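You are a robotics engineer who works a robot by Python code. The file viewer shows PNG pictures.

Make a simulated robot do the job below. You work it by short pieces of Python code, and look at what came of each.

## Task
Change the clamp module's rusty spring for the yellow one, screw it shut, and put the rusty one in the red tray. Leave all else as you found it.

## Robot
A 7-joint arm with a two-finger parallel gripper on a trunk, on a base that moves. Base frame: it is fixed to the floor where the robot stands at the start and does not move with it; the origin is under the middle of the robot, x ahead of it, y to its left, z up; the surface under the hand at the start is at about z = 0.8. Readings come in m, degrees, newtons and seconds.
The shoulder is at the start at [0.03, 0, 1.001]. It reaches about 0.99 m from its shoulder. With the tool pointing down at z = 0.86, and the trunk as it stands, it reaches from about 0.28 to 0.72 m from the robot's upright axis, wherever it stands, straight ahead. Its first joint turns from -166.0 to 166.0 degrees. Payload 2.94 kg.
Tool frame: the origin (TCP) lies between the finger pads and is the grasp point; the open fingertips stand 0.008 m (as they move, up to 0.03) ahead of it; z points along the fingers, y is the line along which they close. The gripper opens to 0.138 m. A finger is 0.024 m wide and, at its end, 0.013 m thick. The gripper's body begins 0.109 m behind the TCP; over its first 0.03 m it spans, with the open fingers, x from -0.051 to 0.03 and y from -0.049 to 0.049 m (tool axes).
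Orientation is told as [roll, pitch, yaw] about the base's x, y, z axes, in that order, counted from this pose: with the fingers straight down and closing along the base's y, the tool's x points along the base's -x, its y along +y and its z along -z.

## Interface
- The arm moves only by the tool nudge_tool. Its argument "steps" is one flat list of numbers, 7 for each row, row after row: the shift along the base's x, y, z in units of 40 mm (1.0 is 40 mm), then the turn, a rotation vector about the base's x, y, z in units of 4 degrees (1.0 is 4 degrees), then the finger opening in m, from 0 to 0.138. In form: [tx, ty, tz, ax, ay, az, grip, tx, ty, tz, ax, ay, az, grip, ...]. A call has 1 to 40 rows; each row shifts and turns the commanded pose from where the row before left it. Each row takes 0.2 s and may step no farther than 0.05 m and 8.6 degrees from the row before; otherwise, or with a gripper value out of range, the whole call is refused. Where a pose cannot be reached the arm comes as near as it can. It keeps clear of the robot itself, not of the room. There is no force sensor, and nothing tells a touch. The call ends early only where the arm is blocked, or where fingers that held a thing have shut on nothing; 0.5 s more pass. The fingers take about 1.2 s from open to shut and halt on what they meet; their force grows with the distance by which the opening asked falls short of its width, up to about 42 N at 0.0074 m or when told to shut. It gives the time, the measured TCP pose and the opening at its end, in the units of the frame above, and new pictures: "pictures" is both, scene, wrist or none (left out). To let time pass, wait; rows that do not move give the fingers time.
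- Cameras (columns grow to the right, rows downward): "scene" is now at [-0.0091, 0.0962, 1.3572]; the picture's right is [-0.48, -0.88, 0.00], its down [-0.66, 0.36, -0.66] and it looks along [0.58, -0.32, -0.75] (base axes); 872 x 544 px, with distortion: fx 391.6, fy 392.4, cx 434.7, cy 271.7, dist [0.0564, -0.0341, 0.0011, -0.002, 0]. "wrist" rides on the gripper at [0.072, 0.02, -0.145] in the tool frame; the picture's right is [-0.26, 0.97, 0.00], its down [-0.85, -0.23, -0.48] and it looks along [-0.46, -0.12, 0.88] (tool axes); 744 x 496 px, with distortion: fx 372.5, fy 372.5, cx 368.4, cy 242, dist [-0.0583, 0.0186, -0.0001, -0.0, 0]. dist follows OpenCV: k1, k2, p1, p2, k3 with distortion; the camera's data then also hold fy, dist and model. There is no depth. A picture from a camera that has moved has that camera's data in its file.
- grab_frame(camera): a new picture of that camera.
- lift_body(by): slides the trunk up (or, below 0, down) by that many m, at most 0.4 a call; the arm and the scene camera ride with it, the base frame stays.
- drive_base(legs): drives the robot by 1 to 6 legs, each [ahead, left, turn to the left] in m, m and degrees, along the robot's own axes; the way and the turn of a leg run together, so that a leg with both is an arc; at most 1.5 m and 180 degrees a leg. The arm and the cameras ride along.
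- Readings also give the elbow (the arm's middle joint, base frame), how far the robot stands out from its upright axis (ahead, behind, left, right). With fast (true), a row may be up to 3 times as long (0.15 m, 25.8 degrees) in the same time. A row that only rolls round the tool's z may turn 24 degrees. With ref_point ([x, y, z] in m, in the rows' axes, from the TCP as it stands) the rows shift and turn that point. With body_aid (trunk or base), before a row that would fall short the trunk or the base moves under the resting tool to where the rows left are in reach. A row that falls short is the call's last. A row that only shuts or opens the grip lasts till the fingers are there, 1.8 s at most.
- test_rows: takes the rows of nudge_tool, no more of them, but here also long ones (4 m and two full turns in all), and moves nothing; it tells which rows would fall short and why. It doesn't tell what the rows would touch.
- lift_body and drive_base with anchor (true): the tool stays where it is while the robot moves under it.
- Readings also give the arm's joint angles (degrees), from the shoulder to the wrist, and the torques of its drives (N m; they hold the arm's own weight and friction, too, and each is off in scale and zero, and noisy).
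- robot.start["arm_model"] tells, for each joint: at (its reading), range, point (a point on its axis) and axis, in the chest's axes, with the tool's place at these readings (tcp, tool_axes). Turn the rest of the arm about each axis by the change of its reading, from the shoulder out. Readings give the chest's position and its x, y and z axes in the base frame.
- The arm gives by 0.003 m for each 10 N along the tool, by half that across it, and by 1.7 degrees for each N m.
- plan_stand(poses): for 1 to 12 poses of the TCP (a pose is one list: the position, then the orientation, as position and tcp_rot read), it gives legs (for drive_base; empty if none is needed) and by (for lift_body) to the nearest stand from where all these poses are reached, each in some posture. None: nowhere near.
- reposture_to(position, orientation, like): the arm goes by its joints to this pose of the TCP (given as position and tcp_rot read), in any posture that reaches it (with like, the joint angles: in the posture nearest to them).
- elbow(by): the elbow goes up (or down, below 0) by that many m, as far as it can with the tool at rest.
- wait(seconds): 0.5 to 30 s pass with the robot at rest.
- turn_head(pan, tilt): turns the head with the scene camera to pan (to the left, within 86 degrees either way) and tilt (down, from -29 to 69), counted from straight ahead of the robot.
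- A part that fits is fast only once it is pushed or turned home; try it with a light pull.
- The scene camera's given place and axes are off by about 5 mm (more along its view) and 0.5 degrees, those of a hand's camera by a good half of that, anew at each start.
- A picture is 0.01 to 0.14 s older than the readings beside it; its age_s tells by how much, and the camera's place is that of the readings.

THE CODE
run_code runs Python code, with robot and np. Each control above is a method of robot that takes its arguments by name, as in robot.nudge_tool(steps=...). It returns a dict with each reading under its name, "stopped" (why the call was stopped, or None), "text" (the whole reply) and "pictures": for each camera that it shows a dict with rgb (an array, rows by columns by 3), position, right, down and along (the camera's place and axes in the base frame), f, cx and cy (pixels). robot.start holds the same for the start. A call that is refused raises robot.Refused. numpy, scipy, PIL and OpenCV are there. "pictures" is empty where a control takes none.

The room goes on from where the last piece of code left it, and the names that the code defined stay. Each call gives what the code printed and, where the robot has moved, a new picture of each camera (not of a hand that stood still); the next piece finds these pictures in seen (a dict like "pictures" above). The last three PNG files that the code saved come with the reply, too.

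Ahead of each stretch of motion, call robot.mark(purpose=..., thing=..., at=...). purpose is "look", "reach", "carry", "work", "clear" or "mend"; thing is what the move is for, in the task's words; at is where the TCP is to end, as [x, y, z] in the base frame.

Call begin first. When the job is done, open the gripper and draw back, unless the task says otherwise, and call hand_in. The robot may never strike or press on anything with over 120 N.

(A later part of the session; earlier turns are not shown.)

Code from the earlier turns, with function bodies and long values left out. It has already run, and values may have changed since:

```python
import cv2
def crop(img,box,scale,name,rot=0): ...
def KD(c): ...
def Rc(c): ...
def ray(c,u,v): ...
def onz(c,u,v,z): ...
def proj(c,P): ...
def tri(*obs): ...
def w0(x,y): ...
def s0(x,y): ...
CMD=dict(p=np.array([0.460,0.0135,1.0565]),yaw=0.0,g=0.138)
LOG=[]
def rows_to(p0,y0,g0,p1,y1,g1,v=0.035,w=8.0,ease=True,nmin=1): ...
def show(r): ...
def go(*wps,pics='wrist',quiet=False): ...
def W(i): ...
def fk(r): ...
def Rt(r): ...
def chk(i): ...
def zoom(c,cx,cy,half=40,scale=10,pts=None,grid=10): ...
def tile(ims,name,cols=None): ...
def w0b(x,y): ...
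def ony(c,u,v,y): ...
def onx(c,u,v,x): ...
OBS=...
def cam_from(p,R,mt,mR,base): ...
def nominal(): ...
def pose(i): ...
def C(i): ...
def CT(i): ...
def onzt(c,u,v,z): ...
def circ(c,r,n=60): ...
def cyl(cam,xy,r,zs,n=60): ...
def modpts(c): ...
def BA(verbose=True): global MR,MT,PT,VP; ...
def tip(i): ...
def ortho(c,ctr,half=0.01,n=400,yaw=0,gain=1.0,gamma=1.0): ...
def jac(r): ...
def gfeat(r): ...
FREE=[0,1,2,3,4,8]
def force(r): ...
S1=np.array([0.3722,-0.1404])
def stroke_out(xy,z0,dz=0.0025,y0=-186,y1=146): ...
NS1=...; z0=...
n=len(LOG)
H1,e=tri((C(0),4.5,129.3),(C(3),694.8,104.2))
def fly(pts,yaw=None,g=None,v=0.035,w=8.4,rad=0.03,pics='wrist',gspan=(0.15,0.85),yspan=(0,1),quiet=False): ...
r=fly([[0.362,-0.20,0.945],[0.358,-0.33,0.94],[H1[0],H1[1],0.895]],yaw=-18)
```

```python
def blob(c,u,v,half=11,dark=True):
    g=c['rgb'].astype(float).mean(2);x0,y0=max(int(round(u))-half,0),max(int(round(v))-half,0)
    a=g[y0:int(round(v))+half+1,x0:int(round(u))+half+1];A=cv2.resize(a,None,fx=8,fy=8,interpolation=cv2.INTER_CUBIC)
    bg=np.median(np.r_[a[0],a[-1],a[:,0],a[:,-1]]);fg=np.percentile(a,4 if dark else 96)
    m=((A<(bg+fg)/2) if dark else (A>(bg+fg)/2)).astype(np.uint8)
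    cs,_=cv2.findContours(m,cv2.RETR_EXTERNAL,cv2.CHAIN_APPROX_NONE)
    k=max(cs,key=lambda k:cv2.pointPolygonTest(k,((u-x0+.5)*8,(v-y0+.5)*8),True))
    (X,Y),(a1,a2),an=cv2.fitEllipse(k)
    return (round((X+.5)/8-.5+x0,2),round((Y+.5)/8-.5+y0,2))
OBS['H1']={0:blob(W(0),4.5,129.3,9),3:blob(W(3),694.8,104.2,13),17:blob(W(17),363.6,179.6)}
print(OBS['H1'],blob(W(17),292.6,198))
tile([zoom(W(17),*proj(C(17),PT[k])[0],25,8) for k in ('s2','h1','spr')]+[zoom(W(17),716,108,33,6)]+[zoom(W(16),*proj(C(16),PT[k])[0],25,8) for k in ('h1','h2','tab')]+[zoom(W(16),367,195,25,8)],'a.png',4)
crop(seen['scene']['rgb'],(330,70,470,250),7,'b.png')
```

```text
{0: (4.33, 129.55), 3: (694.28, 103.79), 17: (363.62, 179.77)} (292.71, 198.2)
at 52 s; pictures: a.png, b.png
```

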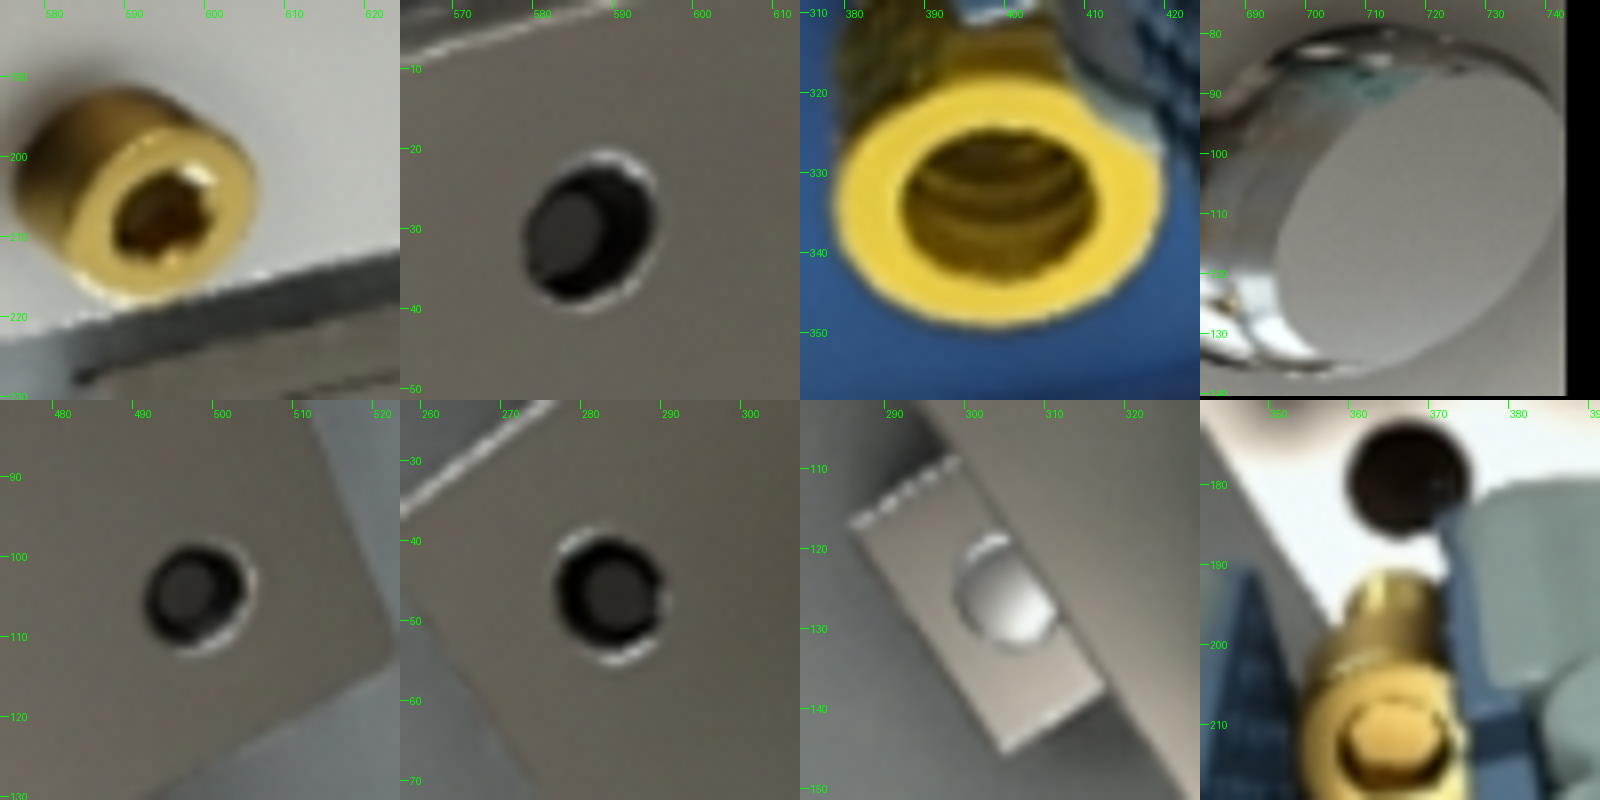

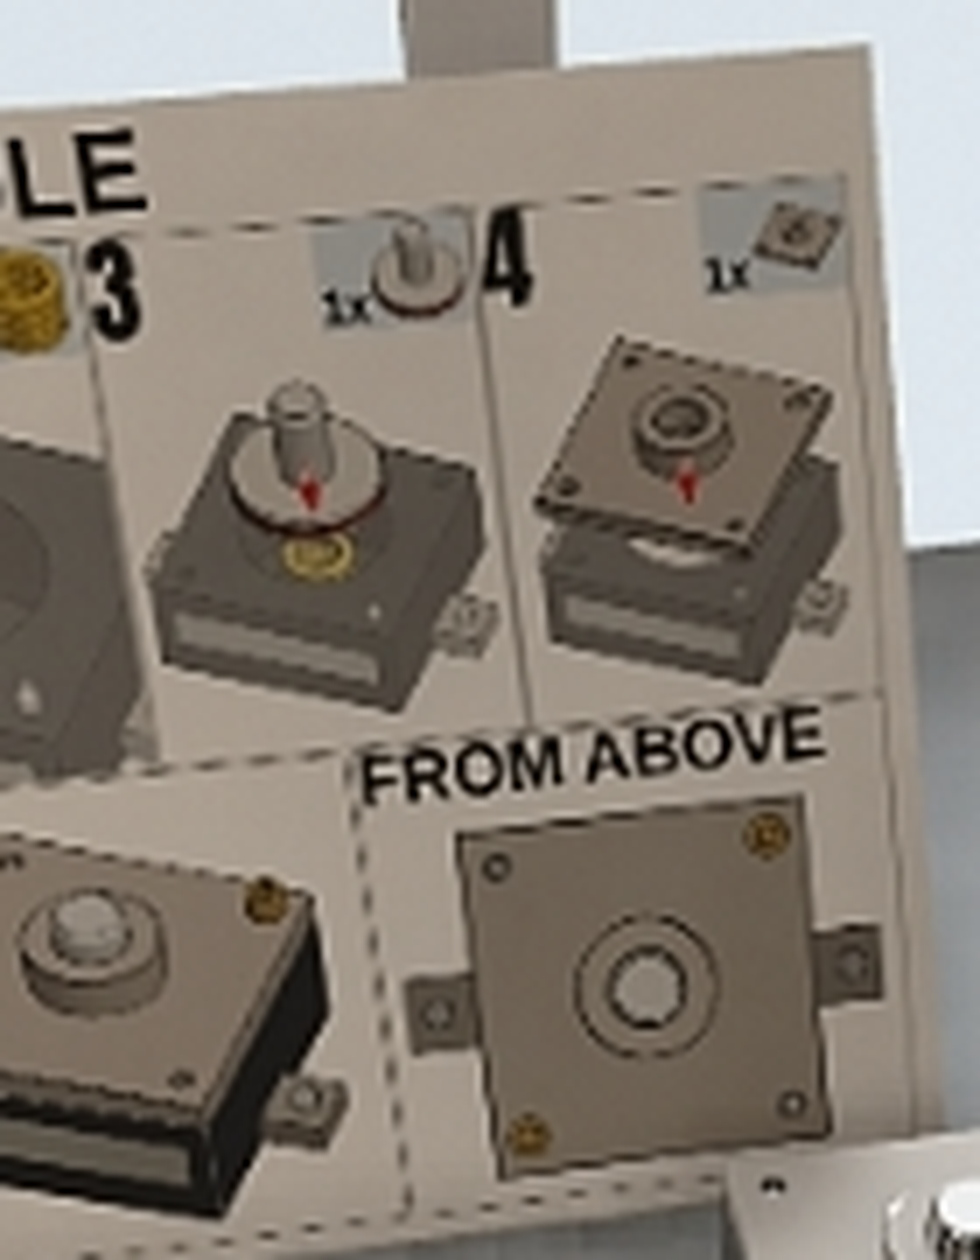

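```python
OBS['s2'][17]=(594.9,207.7);OBS['h1'][17]=(587.2,30.4);OBS['spr'][17]=(399.4,334.2);OBS['rod'][17]=(719.3,111.3);OBS['tab2'][17]=(412.4,160.7)
OBS['h1'][16]=(498.4,105.1);OBS['h2'][16]=(283.9,47.1);OBS['tab'][16]=(305.0,126.0);OBS['c1'][16]=(523.3,113.2)
BA()
H2=onz(C(17),292.7,198.2,PT['H1'][2]);print(H2,np.linalg.norm(H2-PT['H1']),tip(17),VP[17][0])
print(onz(C(16),367.5,179.5,PT['h1'][2]))
print(onz(CT(17),365.8,213.3,0.0215),onz(CT(17),365.8,213.3,0.0225))
zoom(W(17),365,195,(35,35),14,np.vstack([cyl(C(17),PT['H1'],.005,[PT['H1'][2]],30),cyl(CT(17),[0,0],.0065,[.022,.030],30),cyl(CT(17),[0,0],.004,[.044],30)])).save('a.png')
```

```text
mount [ 0.7553  1.0743 -5.5069  0.0038  0.0476 -0.097 ] sd [0.2894 0.242  0.3175 0.0512 0.0745 0.0812] [ 0.073   0.0215 -0.1493] px rms 0.1795104983167635 [ 0.5 -0.4  0.  -0.8 -0.3 -0.1  0.6 -0.5 -0.  -1.1 -0.7 -0.1 -1.1  0.3
 -0.3  0.8 -0.1  0.8  0.2  0.3]
[[ 0.2   0.51 -0.19  0.02 -0.01  0.02]
 [ 0.35 -0.62  0.24 -0.03 -0.03 -0.  ]
 [-0.22  0.16 -0.51  0.04  0.03 -0.02]
 [ 0.14 -0.26 -0.05  0.   -0.02  0.  ]
 [-0.22 -0.06  0.41 -0.02  0.01  0.01]
 [-0.25  0.27  0.1   0.01 -0.    0.01]]
s1 [ 0.3723 -0.14    0.8608] [0.22 0.22 0.63]
s2 [ 0.4285 -0.2509  0.8604] [0.25 0.27 0.54]
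h1 [ 0.3448 -0.2238  0.8525] [0.23 0.24 0.52]
c1 [ 0.3301 -0.231   0.852 ] [0.29 0.3  0.64]
h2 [ 0.4556 -0.1674  0.8525] [0.22 0.25 0.67]
tab [ 0.4215 -0.1308  0.8114] [0.21 0.23 0.73]
tab2 [ 0.3689 -0.325   0.8051] [0.32 0.39 0.71]
rod [ 0.4005 -0.1952  0.8783] [0.21 0.22 0.5 ]
spr [ 0.4767 -0.401   0.8243] [0.51 0.57 0.76]
c4 [ 0.4351 -0.2627  0.8562] [0.37 1.19 1.7 ]
H1 [ 0.3587 -0.3564  0.8181] [0.35 0.45 0.7 ]
[ 0.3439 -0.4019  0.8181] 0.04787815613354708 [ 0.3585 -0.3545  0.865 ] [ 0.3585 -0.3546  0.895 ]
[ 0.3723 -0.1403  0.8525]
[0.0001 0.0003 0.0215] [-0.0003  0.0001  0.0225]
at 52 s; pictures: a.png
```

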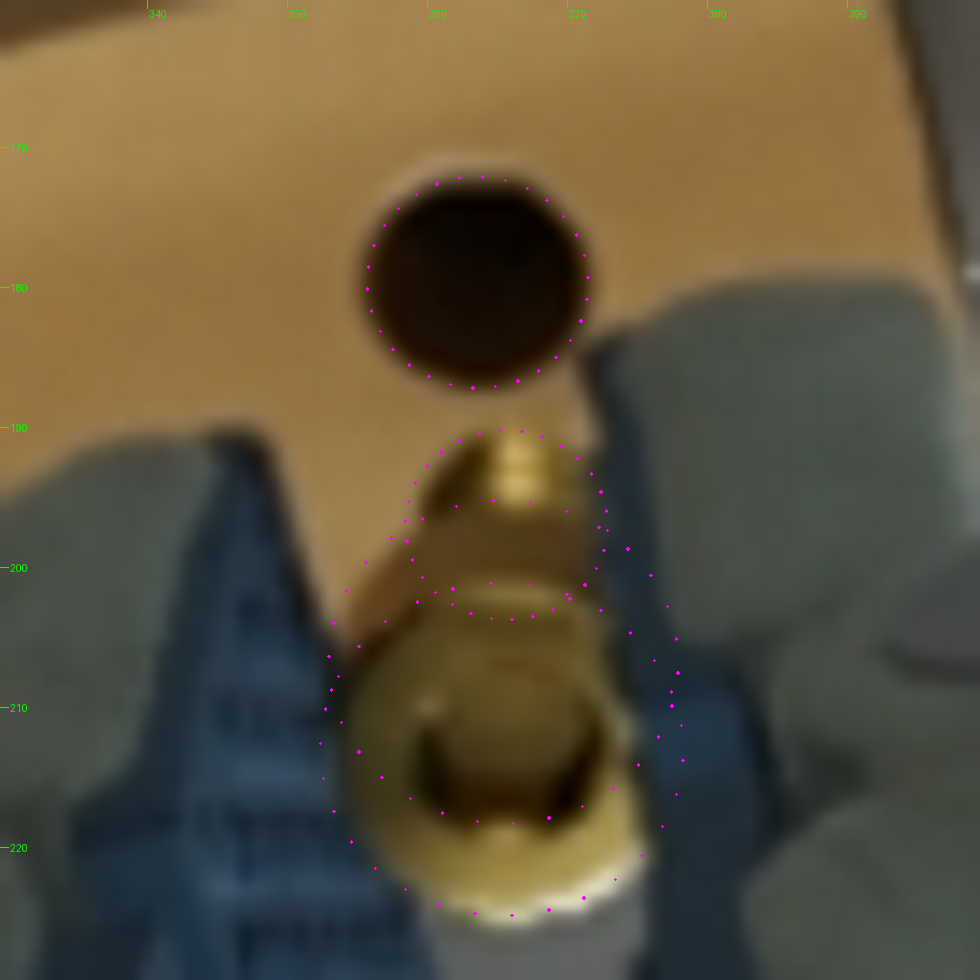

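```python
FREE.append(17)
H1=PT['H1'].copy()
r=go(dict(p=[0.3585,-0.3568,0.868],v=0.015,ease=False),dict(z=0.8505,v=0.007));print(force(r),tip(r))
zoom(W(18),365,200,(45,45),10).save('a.png')
```

```text
# 18 t 53.7 pos [0.3581, -0.3554, 0.8513] rot [0.1, 0.0, -18.0] g 0.0128 stop None
  cmd [ 0.3585 -0.3568  0.8505] -18.0 j [32.1, 26.9, -19.4, 102.1, 10.9, 52.9, -38.2] tq [-0.24, -15.05, -2.09, -6.68, 0.08, -0.12, -0.06] chest [-0.0003, -0.0003, 1.0018]
[ 0.2  0.1 -0.6] [ 0.3585 -0.3561  0.8212]
at 54 s; pictures: scene, wrist, a.png
```

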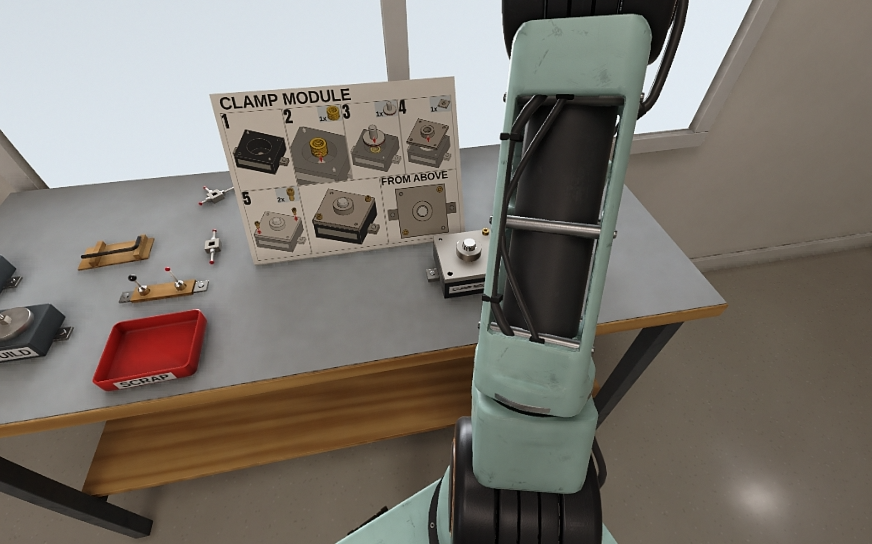

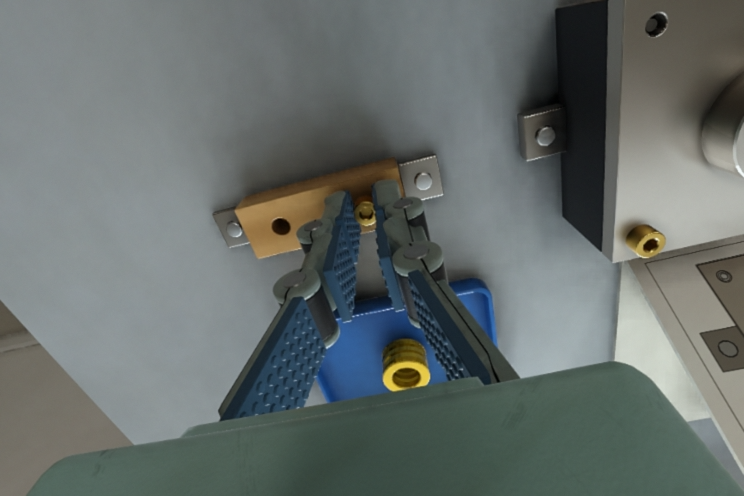

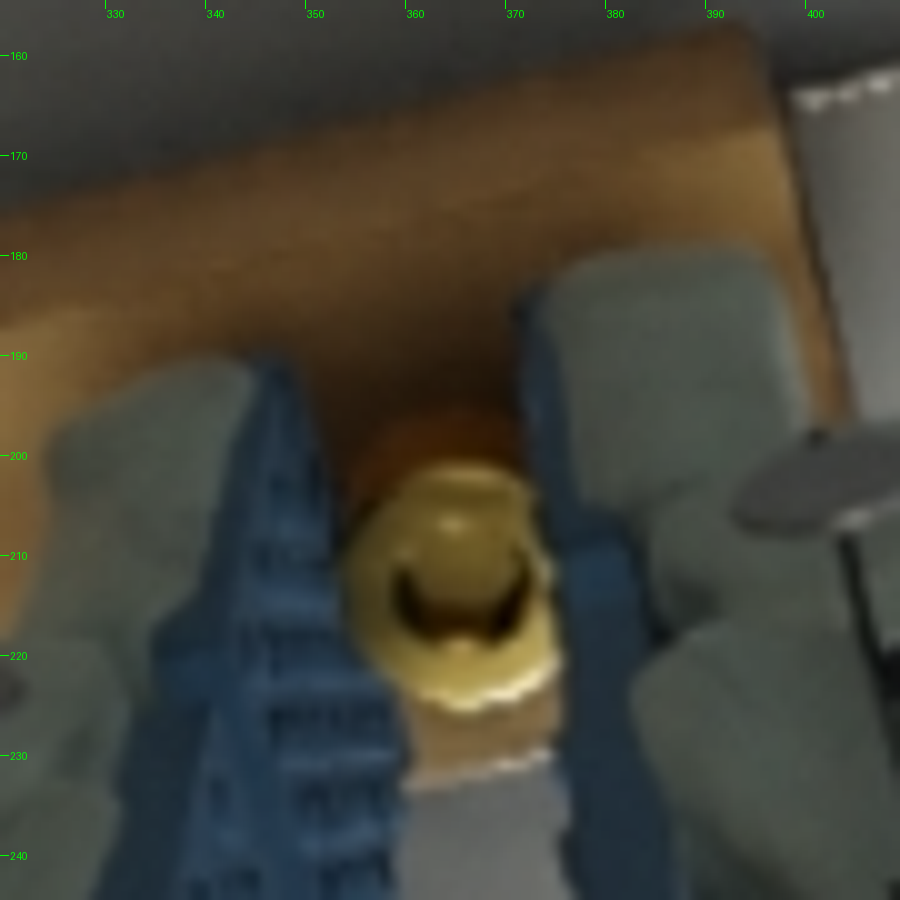

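```python
FREE.append(18)
r=go(dict(z=0.8483),pics=None);print(force(r),tip(r))
robot.mark(purpose='clear',thing='near screw',at=[0.3585,-0.3568,0.88])
r=go(dict(g=0.024),pics=None)
S2=np.array([0.4284,-0.2514])
robot.mark(purpose='reach',thing='far screw of the clamp module',at=[*S2,0.8838])
r=fly([[0.3585,-0.3568,0.925],[*S2,0.925],[*S2,0.90]],yaw=-197,yspan=(0.06,1),rad=0.04)
print(tip(r),r['text'])
zoom(W(21),365,200,(45,45),10,cyl(C(21),PT['s2'],.0065,[.8525,.8605],30)).save('a.png')
```

```text
# 19 t 54.2 pos [0.3575, -0.3563, 0.8494] rot [0.0, -0.1, -18.0] g 0.0128 stop None
  cmd [ 0.3585 -0.3568  0.8483] -18.0 j [32.2, 27.0, -19.4, 102.2, 11.0, 52.6, -38.3] tq [-0.15, -14.2, -2.13, -6.54, 0.02, -0.17, 0.0] chest [-0.0004, -0.0002, 1.0019]
[ 0.1 -0.3 -2. ] [ 0.3575 -0.3567  0.8199]
# 20 t 54.7 pos [0.3574, -0.3563, 0.8493] rot [0.0, -0.1, -18.0] g 0.0238 stop None
  cmd [ 0.3585 -0.3568  0.8483] -18.0 j [32.2, 27.0, -19.4, 102.3, 11.0, 52.5, -38.3] tq [-0.34, -13.96, -2.11, -6.47, -0.01, 0.02, 0.04] chest [-0.0004, -0.0002, 1.0018]
# 21 t 60.0 pos [0.4302, -0.2496, 0.9007] rot [0.2, -0.1, 163.0] g 0.0243 stop None
  cmd [ 0.4284 -0.2514  0.9   ] -197.0 j [-9.3, 29.1, -54.0, 101.7, 26.1, 62.7, 143.4] tq [-0.51, -12.66, -4.87, -7.0, -0.04, -0.16, 0.03] chest [-0.0002, -0.0002, 1.0018]
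[ 0.4295 -0.2495  0.8709] time: 60.0
position: [0.4302, -0.2496, 0.9007]
tcp_rot: [0.2, -0.1, 163.0]
grip_width: 0.0243
joint angles: [-9.3, 29.1, -54.0, 101.7, 26.1, 62.7, 143.4]
joint torques: [-0.51, -12.66, -4.87, -7.0, -0.04, -0.16, 0.03]
elbow: [0.2238, 0.0037, 1.3082]
joints allow a turn about the tool's z of: [60.0, -340.0]
trunk travel left (down, up): [-0.221, 0.233]
robot x, y, heading: [-0.0026, 0.0012, -0.2]
stands out: [0.517, 0.283, 0.283, 0.311]
chest position: [-0.0002, -0.0002, 1.0018]
chest axes: [[1.0, 0.0, -0.0002], [0.0, 1.0, -0.0001], [0.0002, 0.0001, 1.0]]
head pan, tilt: [-28.7, 48.3]
at 60 s; pictures: scene, wrist, a.png
```

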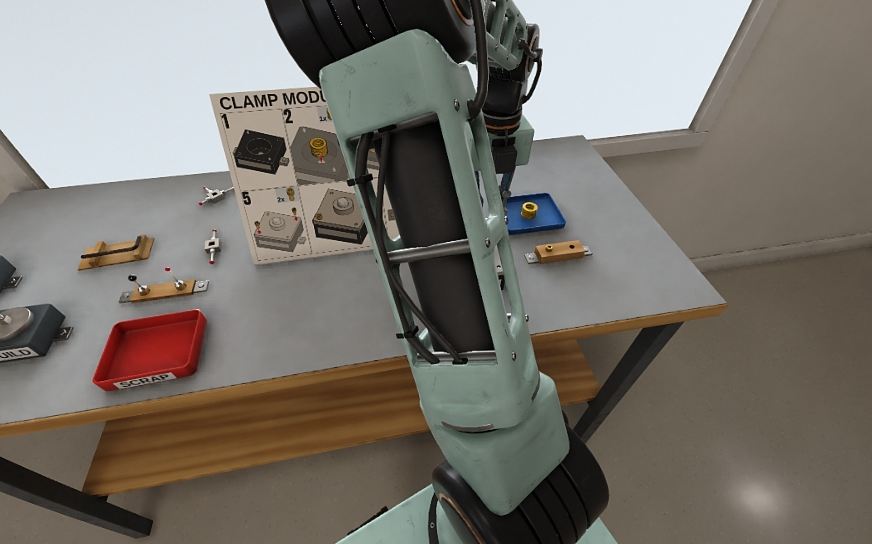

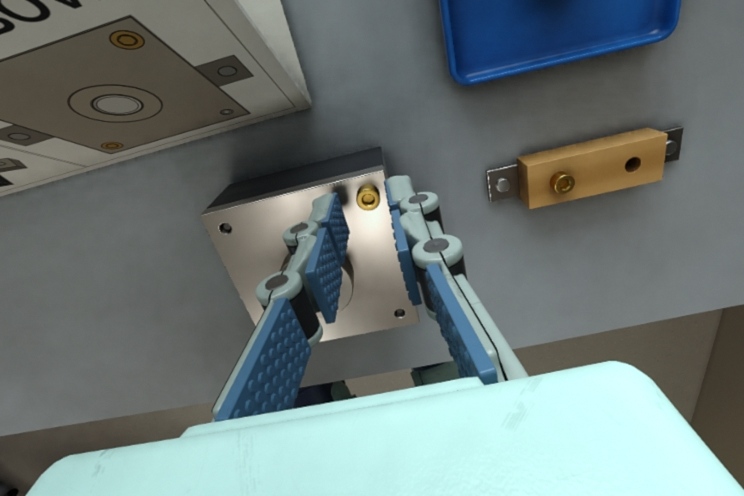

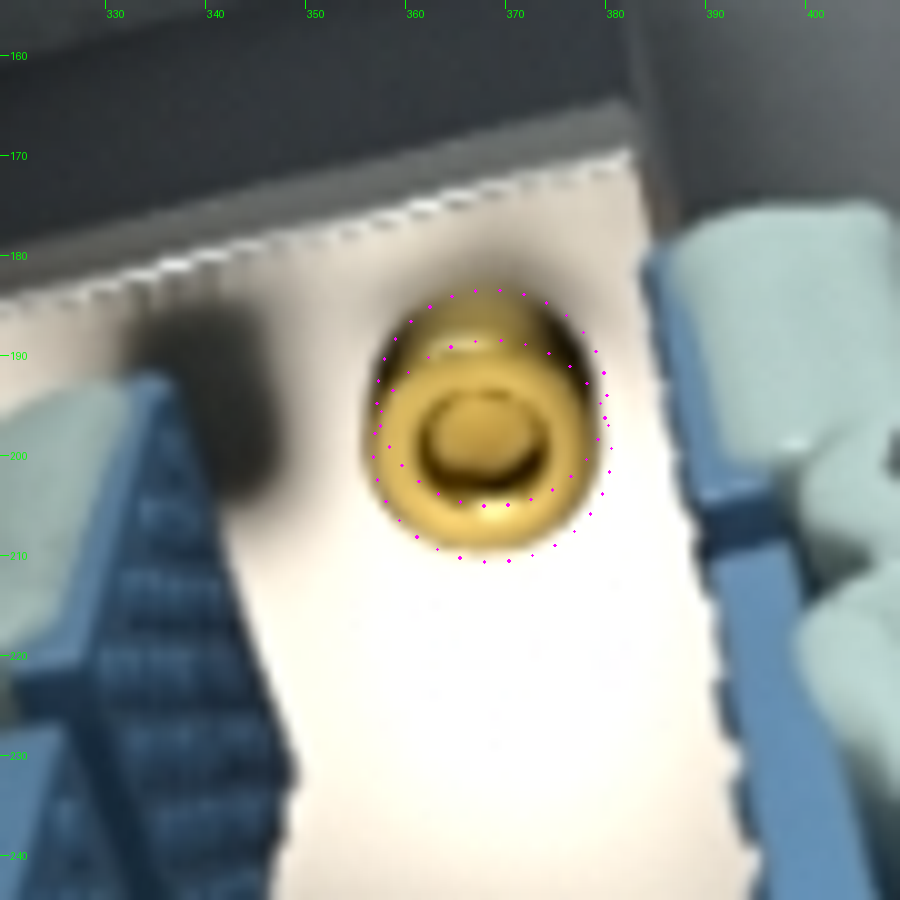

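```python
FREE.append(21)
S2=np.array([0.4283,-0.2515])
r=go(dict(p=[*S2,0.8836],v=0.012),pics=None);print(force(r),tip(r))
robot.mark(purpose='work',thing='far screw of the clamp module',at=[*S2,0.890])
r=go(dict(g=0.0),dict(yaw=136,d=[0,0,0.0012],w=22),pics='both');print(force(r),tip(r))
z0=0.8846
if not r['stopped']:
  for k in range(3):
    r,f=stroke_out(S2,z0,dz=0.0014 if k<2 else 0.0022,y0=-200,y1=136);z0+=0.0011
    if r['stopped']: break
n=len(LOG)
tile([zoom(W(i),365,205,(35,40),6) for i in range(23,n)],'a.png',4)
```

```text
# 22 t 60.9 pos [0.4282, -0.2505, 0.8831] rot [0.2, -0.1, 163.1] g 0.0243 stop None
  cmd [ 0.4283 -0.2515  0.8836] -197.0 j [-8.4, 30.4, -52.9, 102.9, 27.4, 60.6, 142.2] tq [-0.41, -13.03, -4.68, -6.95, -0.01, -0.04, -0.01] chest [-0.0003, -0.0003, 1.0018]
[-0.2  0.1  0.5] [ 0.4284 -0.2507  0.8539]
# 23 t 65.4 pos [0.4277, -0.2514, 0.8857] rot [-0.1, 0.3, 136.5] g 0.0118 stop None
  cmd [ 0.4283 -0.2515  0.8848] 136.0 j [43.8, 21.4, 14.2, 103.1, -6.1, 55.9, -163.6] tq [-0.19, -13.96, 0.79, -5.99, 0.33, 0.55, -0.02] chest [-0.0002, -0.0004, 1.0018]
[-1.4  2.  -0.4] [ 0.429  -0.2508  0.8562]
25 F [0.6 2.3 0.9] tip [ 0.4282 -0.2492  0.8558] [ 0.4283 -0.2494  0.8566] g 0.0132 j [43.0, 21.4, 13.3, 103.0, -5.7, 56.2, -163.4] None
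27 F [ 0.   0.5 -0.3] tip [ 0.4279 -0.2502  0.8577] [ 0.4281 -0.2502  0.8587] g 0.0119 j [43.3, 21.1, 13.7, 102.9, -5.9, 56.6, -163.3] None
29 F [0.8 2.  2.8] tip [ 0.4283 -0.2496  0.8591] [ 0.4282 -0.2502  0.86  ] g 0.0132 j [43.5, 21.1, 13.9, 102.8, -5.9, 56.8, -163.5] None
at 91 s; pictures: scene, wrist, a.png
```

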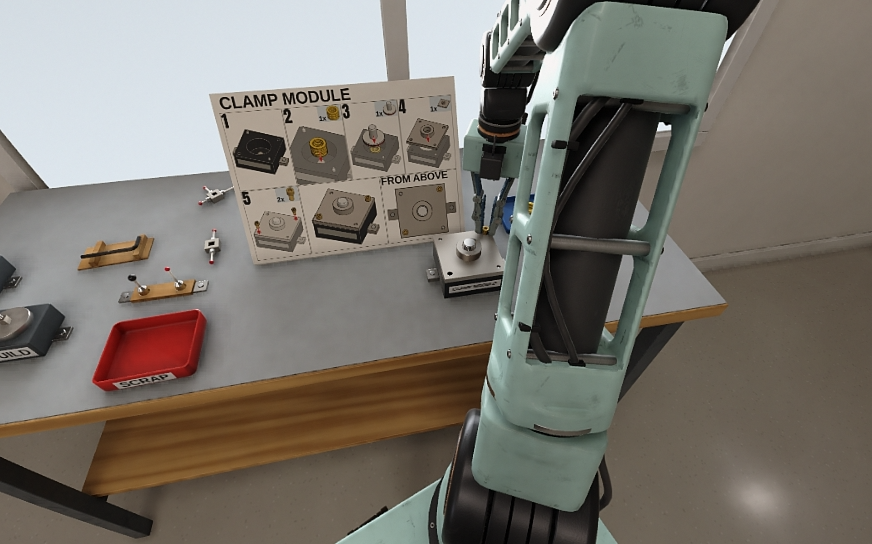

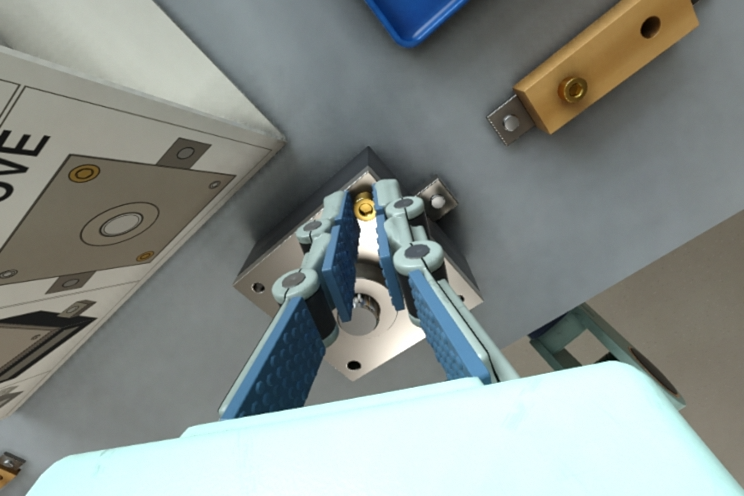

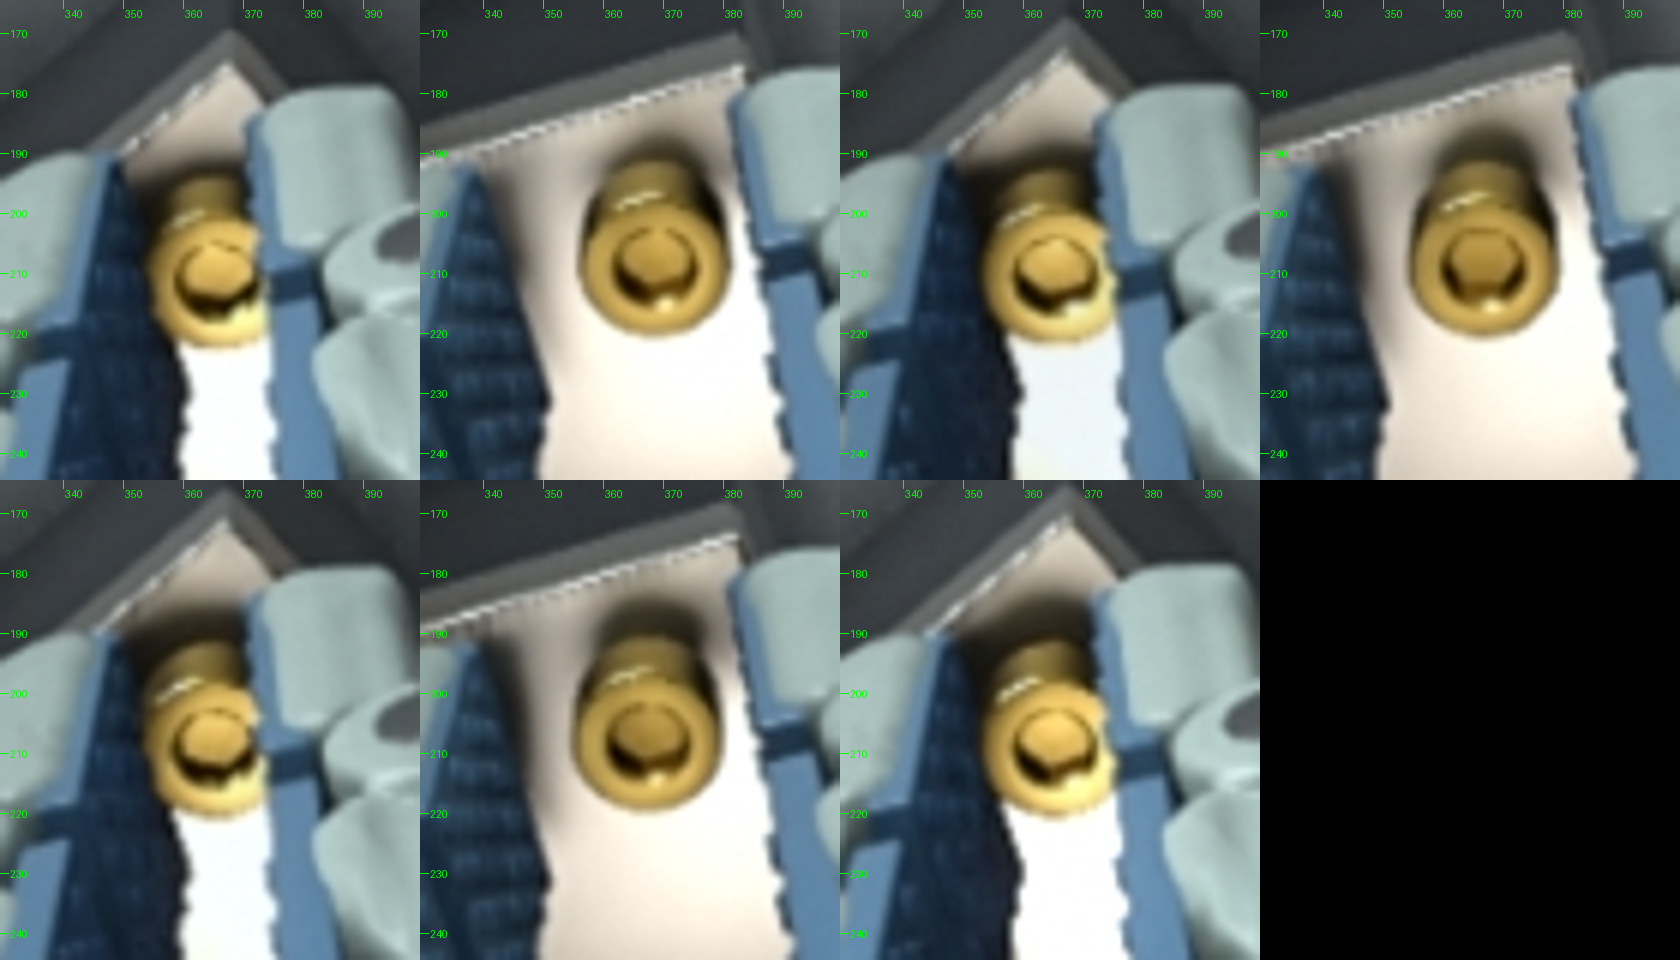

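```python
S2=np.array([0.4285,-0.2518])
r,f=stroke_out(S2,0.8864,dz=0.0035,y0=-200,y1=-18)
n=len(LOG)
tile([zoom(W(i),365,205,(35,40),7) for i in (n-2,n-1)],'a.png')
```

```text
31 F [-2.2  1.7  0. ] tip [ 0.4293 -0.2498  0.8578] [ 0.4284 -0.25    0.8608] g 0.0127 j [20.7, 20.9, -14.2, 103.0, 6.3, 56.5, -19.7] None
at 97 s; pictures: scene, wrist, a.png
```

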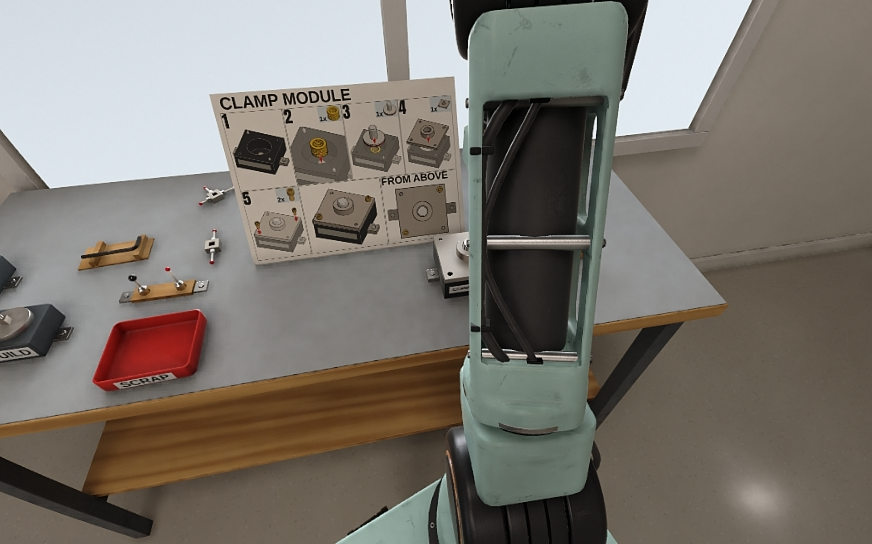

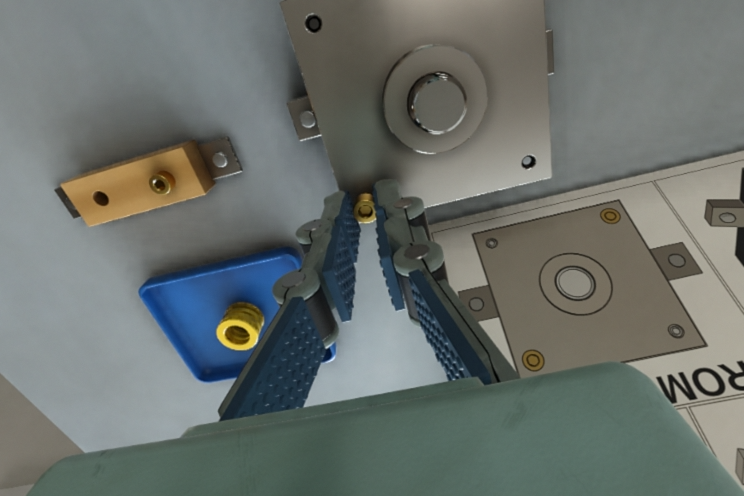

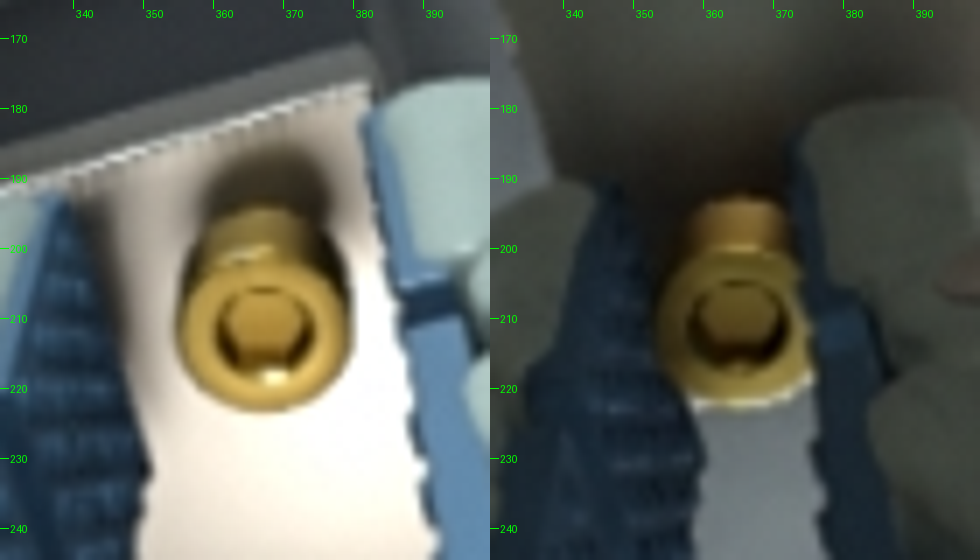

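```python
OBS['H2']={17:(292.7,198.2),18:blob(W(18),281.5,226.5,13),21:blob(W(21),633,164,12)}
OBS['h1'][21]=blob(W(21),400,313.5,8);OBS['h2'][21]=blob(W(21),225.5,228.5,10);OBS['s2'][21]=(367.7,198.9)
BA()
H2=PT['H2'].copy()
robot.mark(purpose='carry',thing='far screw, to the wooden screw holder',at=[float(H2[0]),float(H2[1]),0.85])
r=go(dict(d=[0.0005,0,0.005]),pics=None);f=force(r);print(f,tip(r))
if f[2]<5:
    x,y=CMD['p'][:2]
    r=fly([[x,y,0.935],[H2[0],H2[1]-0.0005,0.92],[H2[0],H2[1]-0.0005,0.878]],v=0.025,rad=0.025);print(tip(r))
    i=len(LOG)-1;FREE.append(i)
    zoom(W(i),365,195,(35,35),14,np.vstack([cyl(C(i),H2,.005,[H2[2]],30),cyl(CT(i),[0,0],.0065,[.022,.030],30),cyl(CT(i),[0,0],.004,[.044],30)])).save('a.png')
```

```text
mount [ 0.7145  1.057  -5.4718  0.004   0.0534 -0.1237] sd [0.2753 0.2291 0.3129 0.0489 0.0711 0.073 ] [ 0.0729  0.0214 -0.1493] px rms 0.17426996817142124 [ 0.4 -0.4 -0.1 -0.8 -0.4 -0.1  0.5 -0.5 -0.1 -1.1 -0.8 -0.1 -1.2  0.2
 -0.4  0.8 -0.1  0.9  0.2  0.3]
[[ 0.18  0.57 -0.24  0.03 -0.02  0.02]
 [ 0.38 -0.54  0.19 -0.03 -0.03 -0.  ]
 [-0.16  0.24 -0.57  0.05  0.03 -0.02]
 [ 0.23 -0.18 -0.12  0.01 -0.02  0.  ]
 [-0.13 -0.    0.32 -0.01  0.01  0.01]
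 [-0.18  0.28  0.1   0.01  0.    0.  ]
 [ 0.09 -0.12  0.08 -0.   -0.    0.  ]
 [-0.41 -0.25  0.24  0.01  0.01  0.02]]
s1 [ 0.3724 -0.1399  0.8607] [0.21 0.22 0.59]
s2 [ 0.4286 -0.2508  0.8603] [0.2  0.21 0.45]
h1 [ 0.3449 -0.2237  0.8523] [0.19 0.19 0.45]
c1 [ 0.3303 -0.231   0.8519] [0.26 0.27 0.6 ]
h2 [ 0.4556 -0.1673  0.8523] [0.19 0.21 0.5 ]
tab [ 0.4215 -0.1307  0.8113] [0.2  0.22 0.68]
tab2 [ 0.369  -0.325   0.8049] [0.27 0.31 0.63]
rod [ 0.4006 -0.1951  0.8782] [0.19 0.19 0.44]
spr [ 0.4769 -0.401   0.8241] [0.44 0.48 0.68]
c4 [ 0.4352 -0.2626  0.8561] [0.34 1.18 1.69]
H1 [ 0.3588 -0.3564  0.8179] [0.29 0.37 0.63]
H2 [ 0.3439 -0.4019  0.8182] [0.31 0.41 0.65]
# 32 t 98.0 pos [0.4284, -0.2502, 0.8945] rot [0.2, -0.1, -17.9] g 0.0127 stop None
  cmd [ 0.429  -0.2518  0.8949] -18.0 j [20.6, 20.8, -14.3, 102.3, 6.2, 57.6, -19.4] tq [-0.63, -14.21, -1.82, -7.07, 0.02, 0.09, 0.03] chest [0.0, 0.0001, 1.0015]
[-0.5  0.4  0.1] [ 0.4285 -0.2499  0.865 ]
# 33 t 100.8 pos [0.3431, -0.3997, 0.8788] rot [-0.1, 0.1, -18.0] g 0.0127 stop None
  cmd [ 0.3439 -0.4024  0.878 ] -18.0 j [38.2, 27.9, -18.1, 95.2, 9.6, 58.5, -41.5] tq [-0.47, -15.43, -1.98, -7.4, 0.02, -0.11, 0.03] chest [0.0001, 0.0001, 1.0015]
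[ 0.3429 -0.4     0.8485]
at 101 s; pictures: scene, wrist, a.png
```

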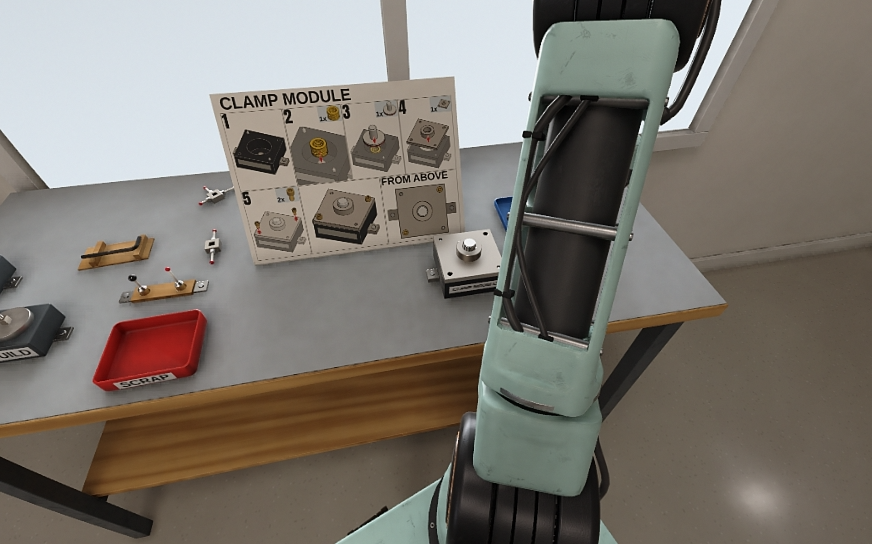

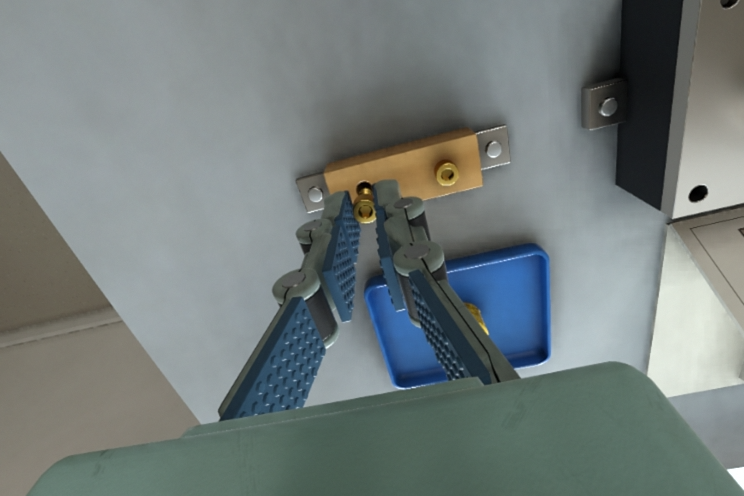

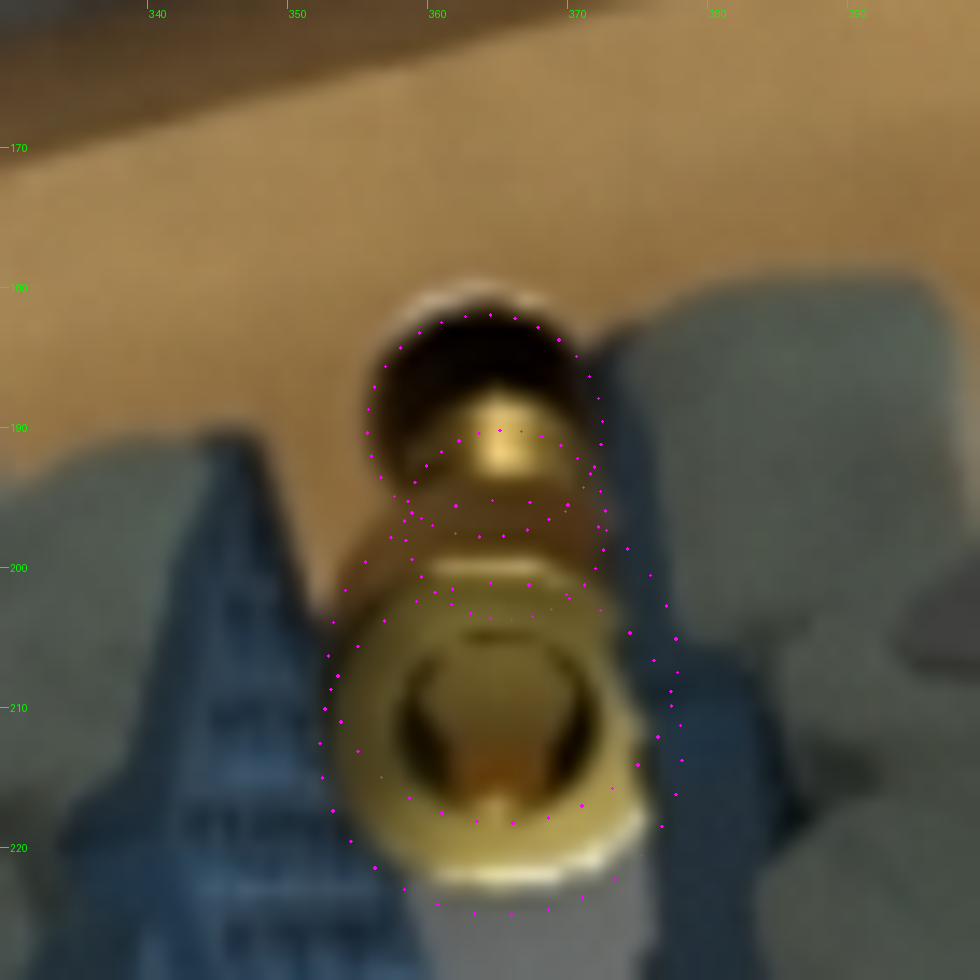

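```python
r=go(dict(d=[0.0014,-0.0018,0],z=0.867,v=0.012,ease=False),dict(z=0.860,v=0.005,ease=False));f=force(r);print(f,tip(r))
if f[2]>-3:
    r=go(dict(z=0.8493,v=0.007));print(force(r),tip(r))
zoom(W(len(LOG)-1),365,200,(45,45),10).save('a.png')
MC=(PT['s1']+PT['s2']+PT['h1']+PT['h2'])[:2]/4;print(MC)
def modpts(c): return np.vstack([cyl(c,MC,.022,[.8523,.8683]),cyl(c,MC,.011,[.8683,.8775])])
tile([zoom(W(17),640,110,(104,110),5,modpts(C(17))),zoom(W(31),435,100,(70,70),7,modpts(C(31)))],'b.png')
```

```text
# 34 t 101.6 pos [0.3453, -0.4023, 0.8595] rot [-0.1, 0.2, -17.9] g 0.0127 stop None
  cmd [ 0.3453 -0.4042  0.86  ] -18.0 j [38.6, 29.6, -17.7, 95.7, 10.2, 56.3, -41.9] tq [-0.05, -16.0, -2.14, -7.21, 0.03, -0.06, 0.01] chest [0.0001, 0.0, 1.0015]
[-0.1  0.1  0. ] [ 0.3449 -0.4026  0.83  ]
# 35 t 102.6 pos [0.3437, -0.4016, 0.848] rot [-0.1, 0.2, -17.9] g 0.0127 stop None
  cmd [ 0.3453 -0.4042  0.8493] -18.0 j [38.8, 30.5, -17.5, 96.4, 10.6, 54.8, -42.2] tq [0.13, -15.92, -1.86, -6.7, 0.09, -0.11, -0.05] chest [-0.0001, 0.0002, 1.0016]
[ 0.2  0.1 -1.1] [ 0.3437 -0.4023  0.8188]
[ 0.4004 -0.1955]
at 103 s; pictures: scene, wrist, a.png
```

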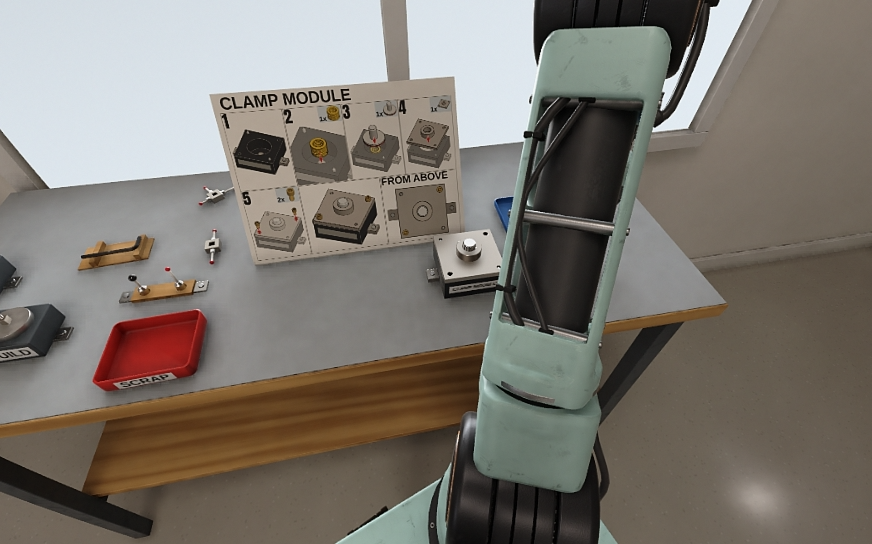

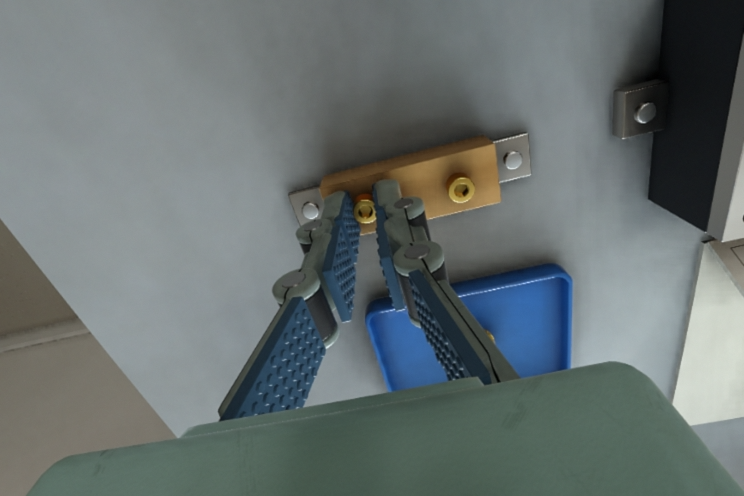

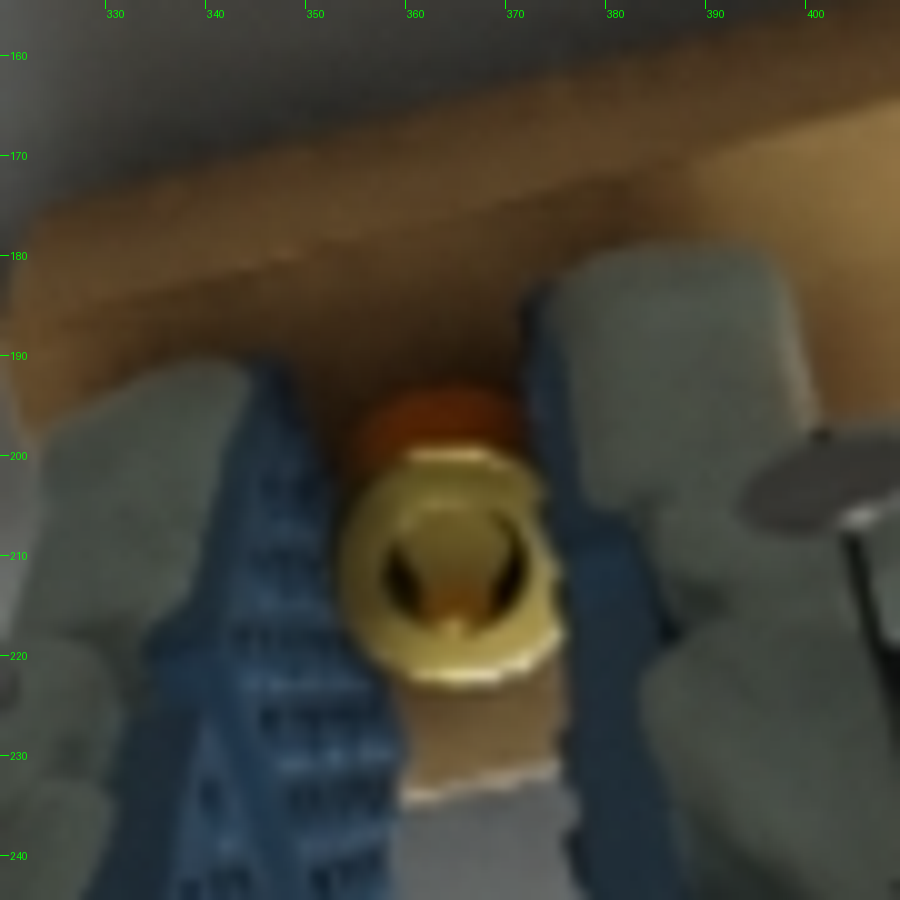

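```python
robot.mark(purpose='clear',thing='far screw',at=[0.345,-0.404,0.88])
r=go(dict(g=0.024),pics=None,quiet=True)
OFF=np.array([0.0,-0.0012])
mc=MC+OFF
robot.mark(purpose='reach',thing='cover of the clamp module',at=[*mc,0.885])
x,y=CMD['p'][:2]
r=fly([[x,y,0.935],[*mc,0.94],[*mc,0.912]],g=0.064,gspan=(0.2,0.7),rad=0.04);print(tip(r))
i=len(LOG)-1;FREE.append(i)
zoom(W(i),365,200,(110,100),5,modpts(C(i))).save('a.png')
zoom(W(17),670,110,(74,80),6,modpts(C(17))).save('b.png')
```

```text
# 37 t 105.7 pos [0.3994, -0.195, 0.9118] rot [-0.1, 0.0, -18.1] g 0.0637 stop None
  cmd [ 0.4004 -0.1967  0.912 ] -18.0 j [17.0, 11.9, -12.0, 111.6, 2.8, 56.8, -12.2] tq [0.1, -11.69, -1.21, -7.29, 0.12, -0.06, -0.03] chest [0.0002, 0.0, 1.0016]
[ 0.3994 -0.1953  0.882 ]
at 106 s; pictures: scene, wrist, a.png, b.png
```

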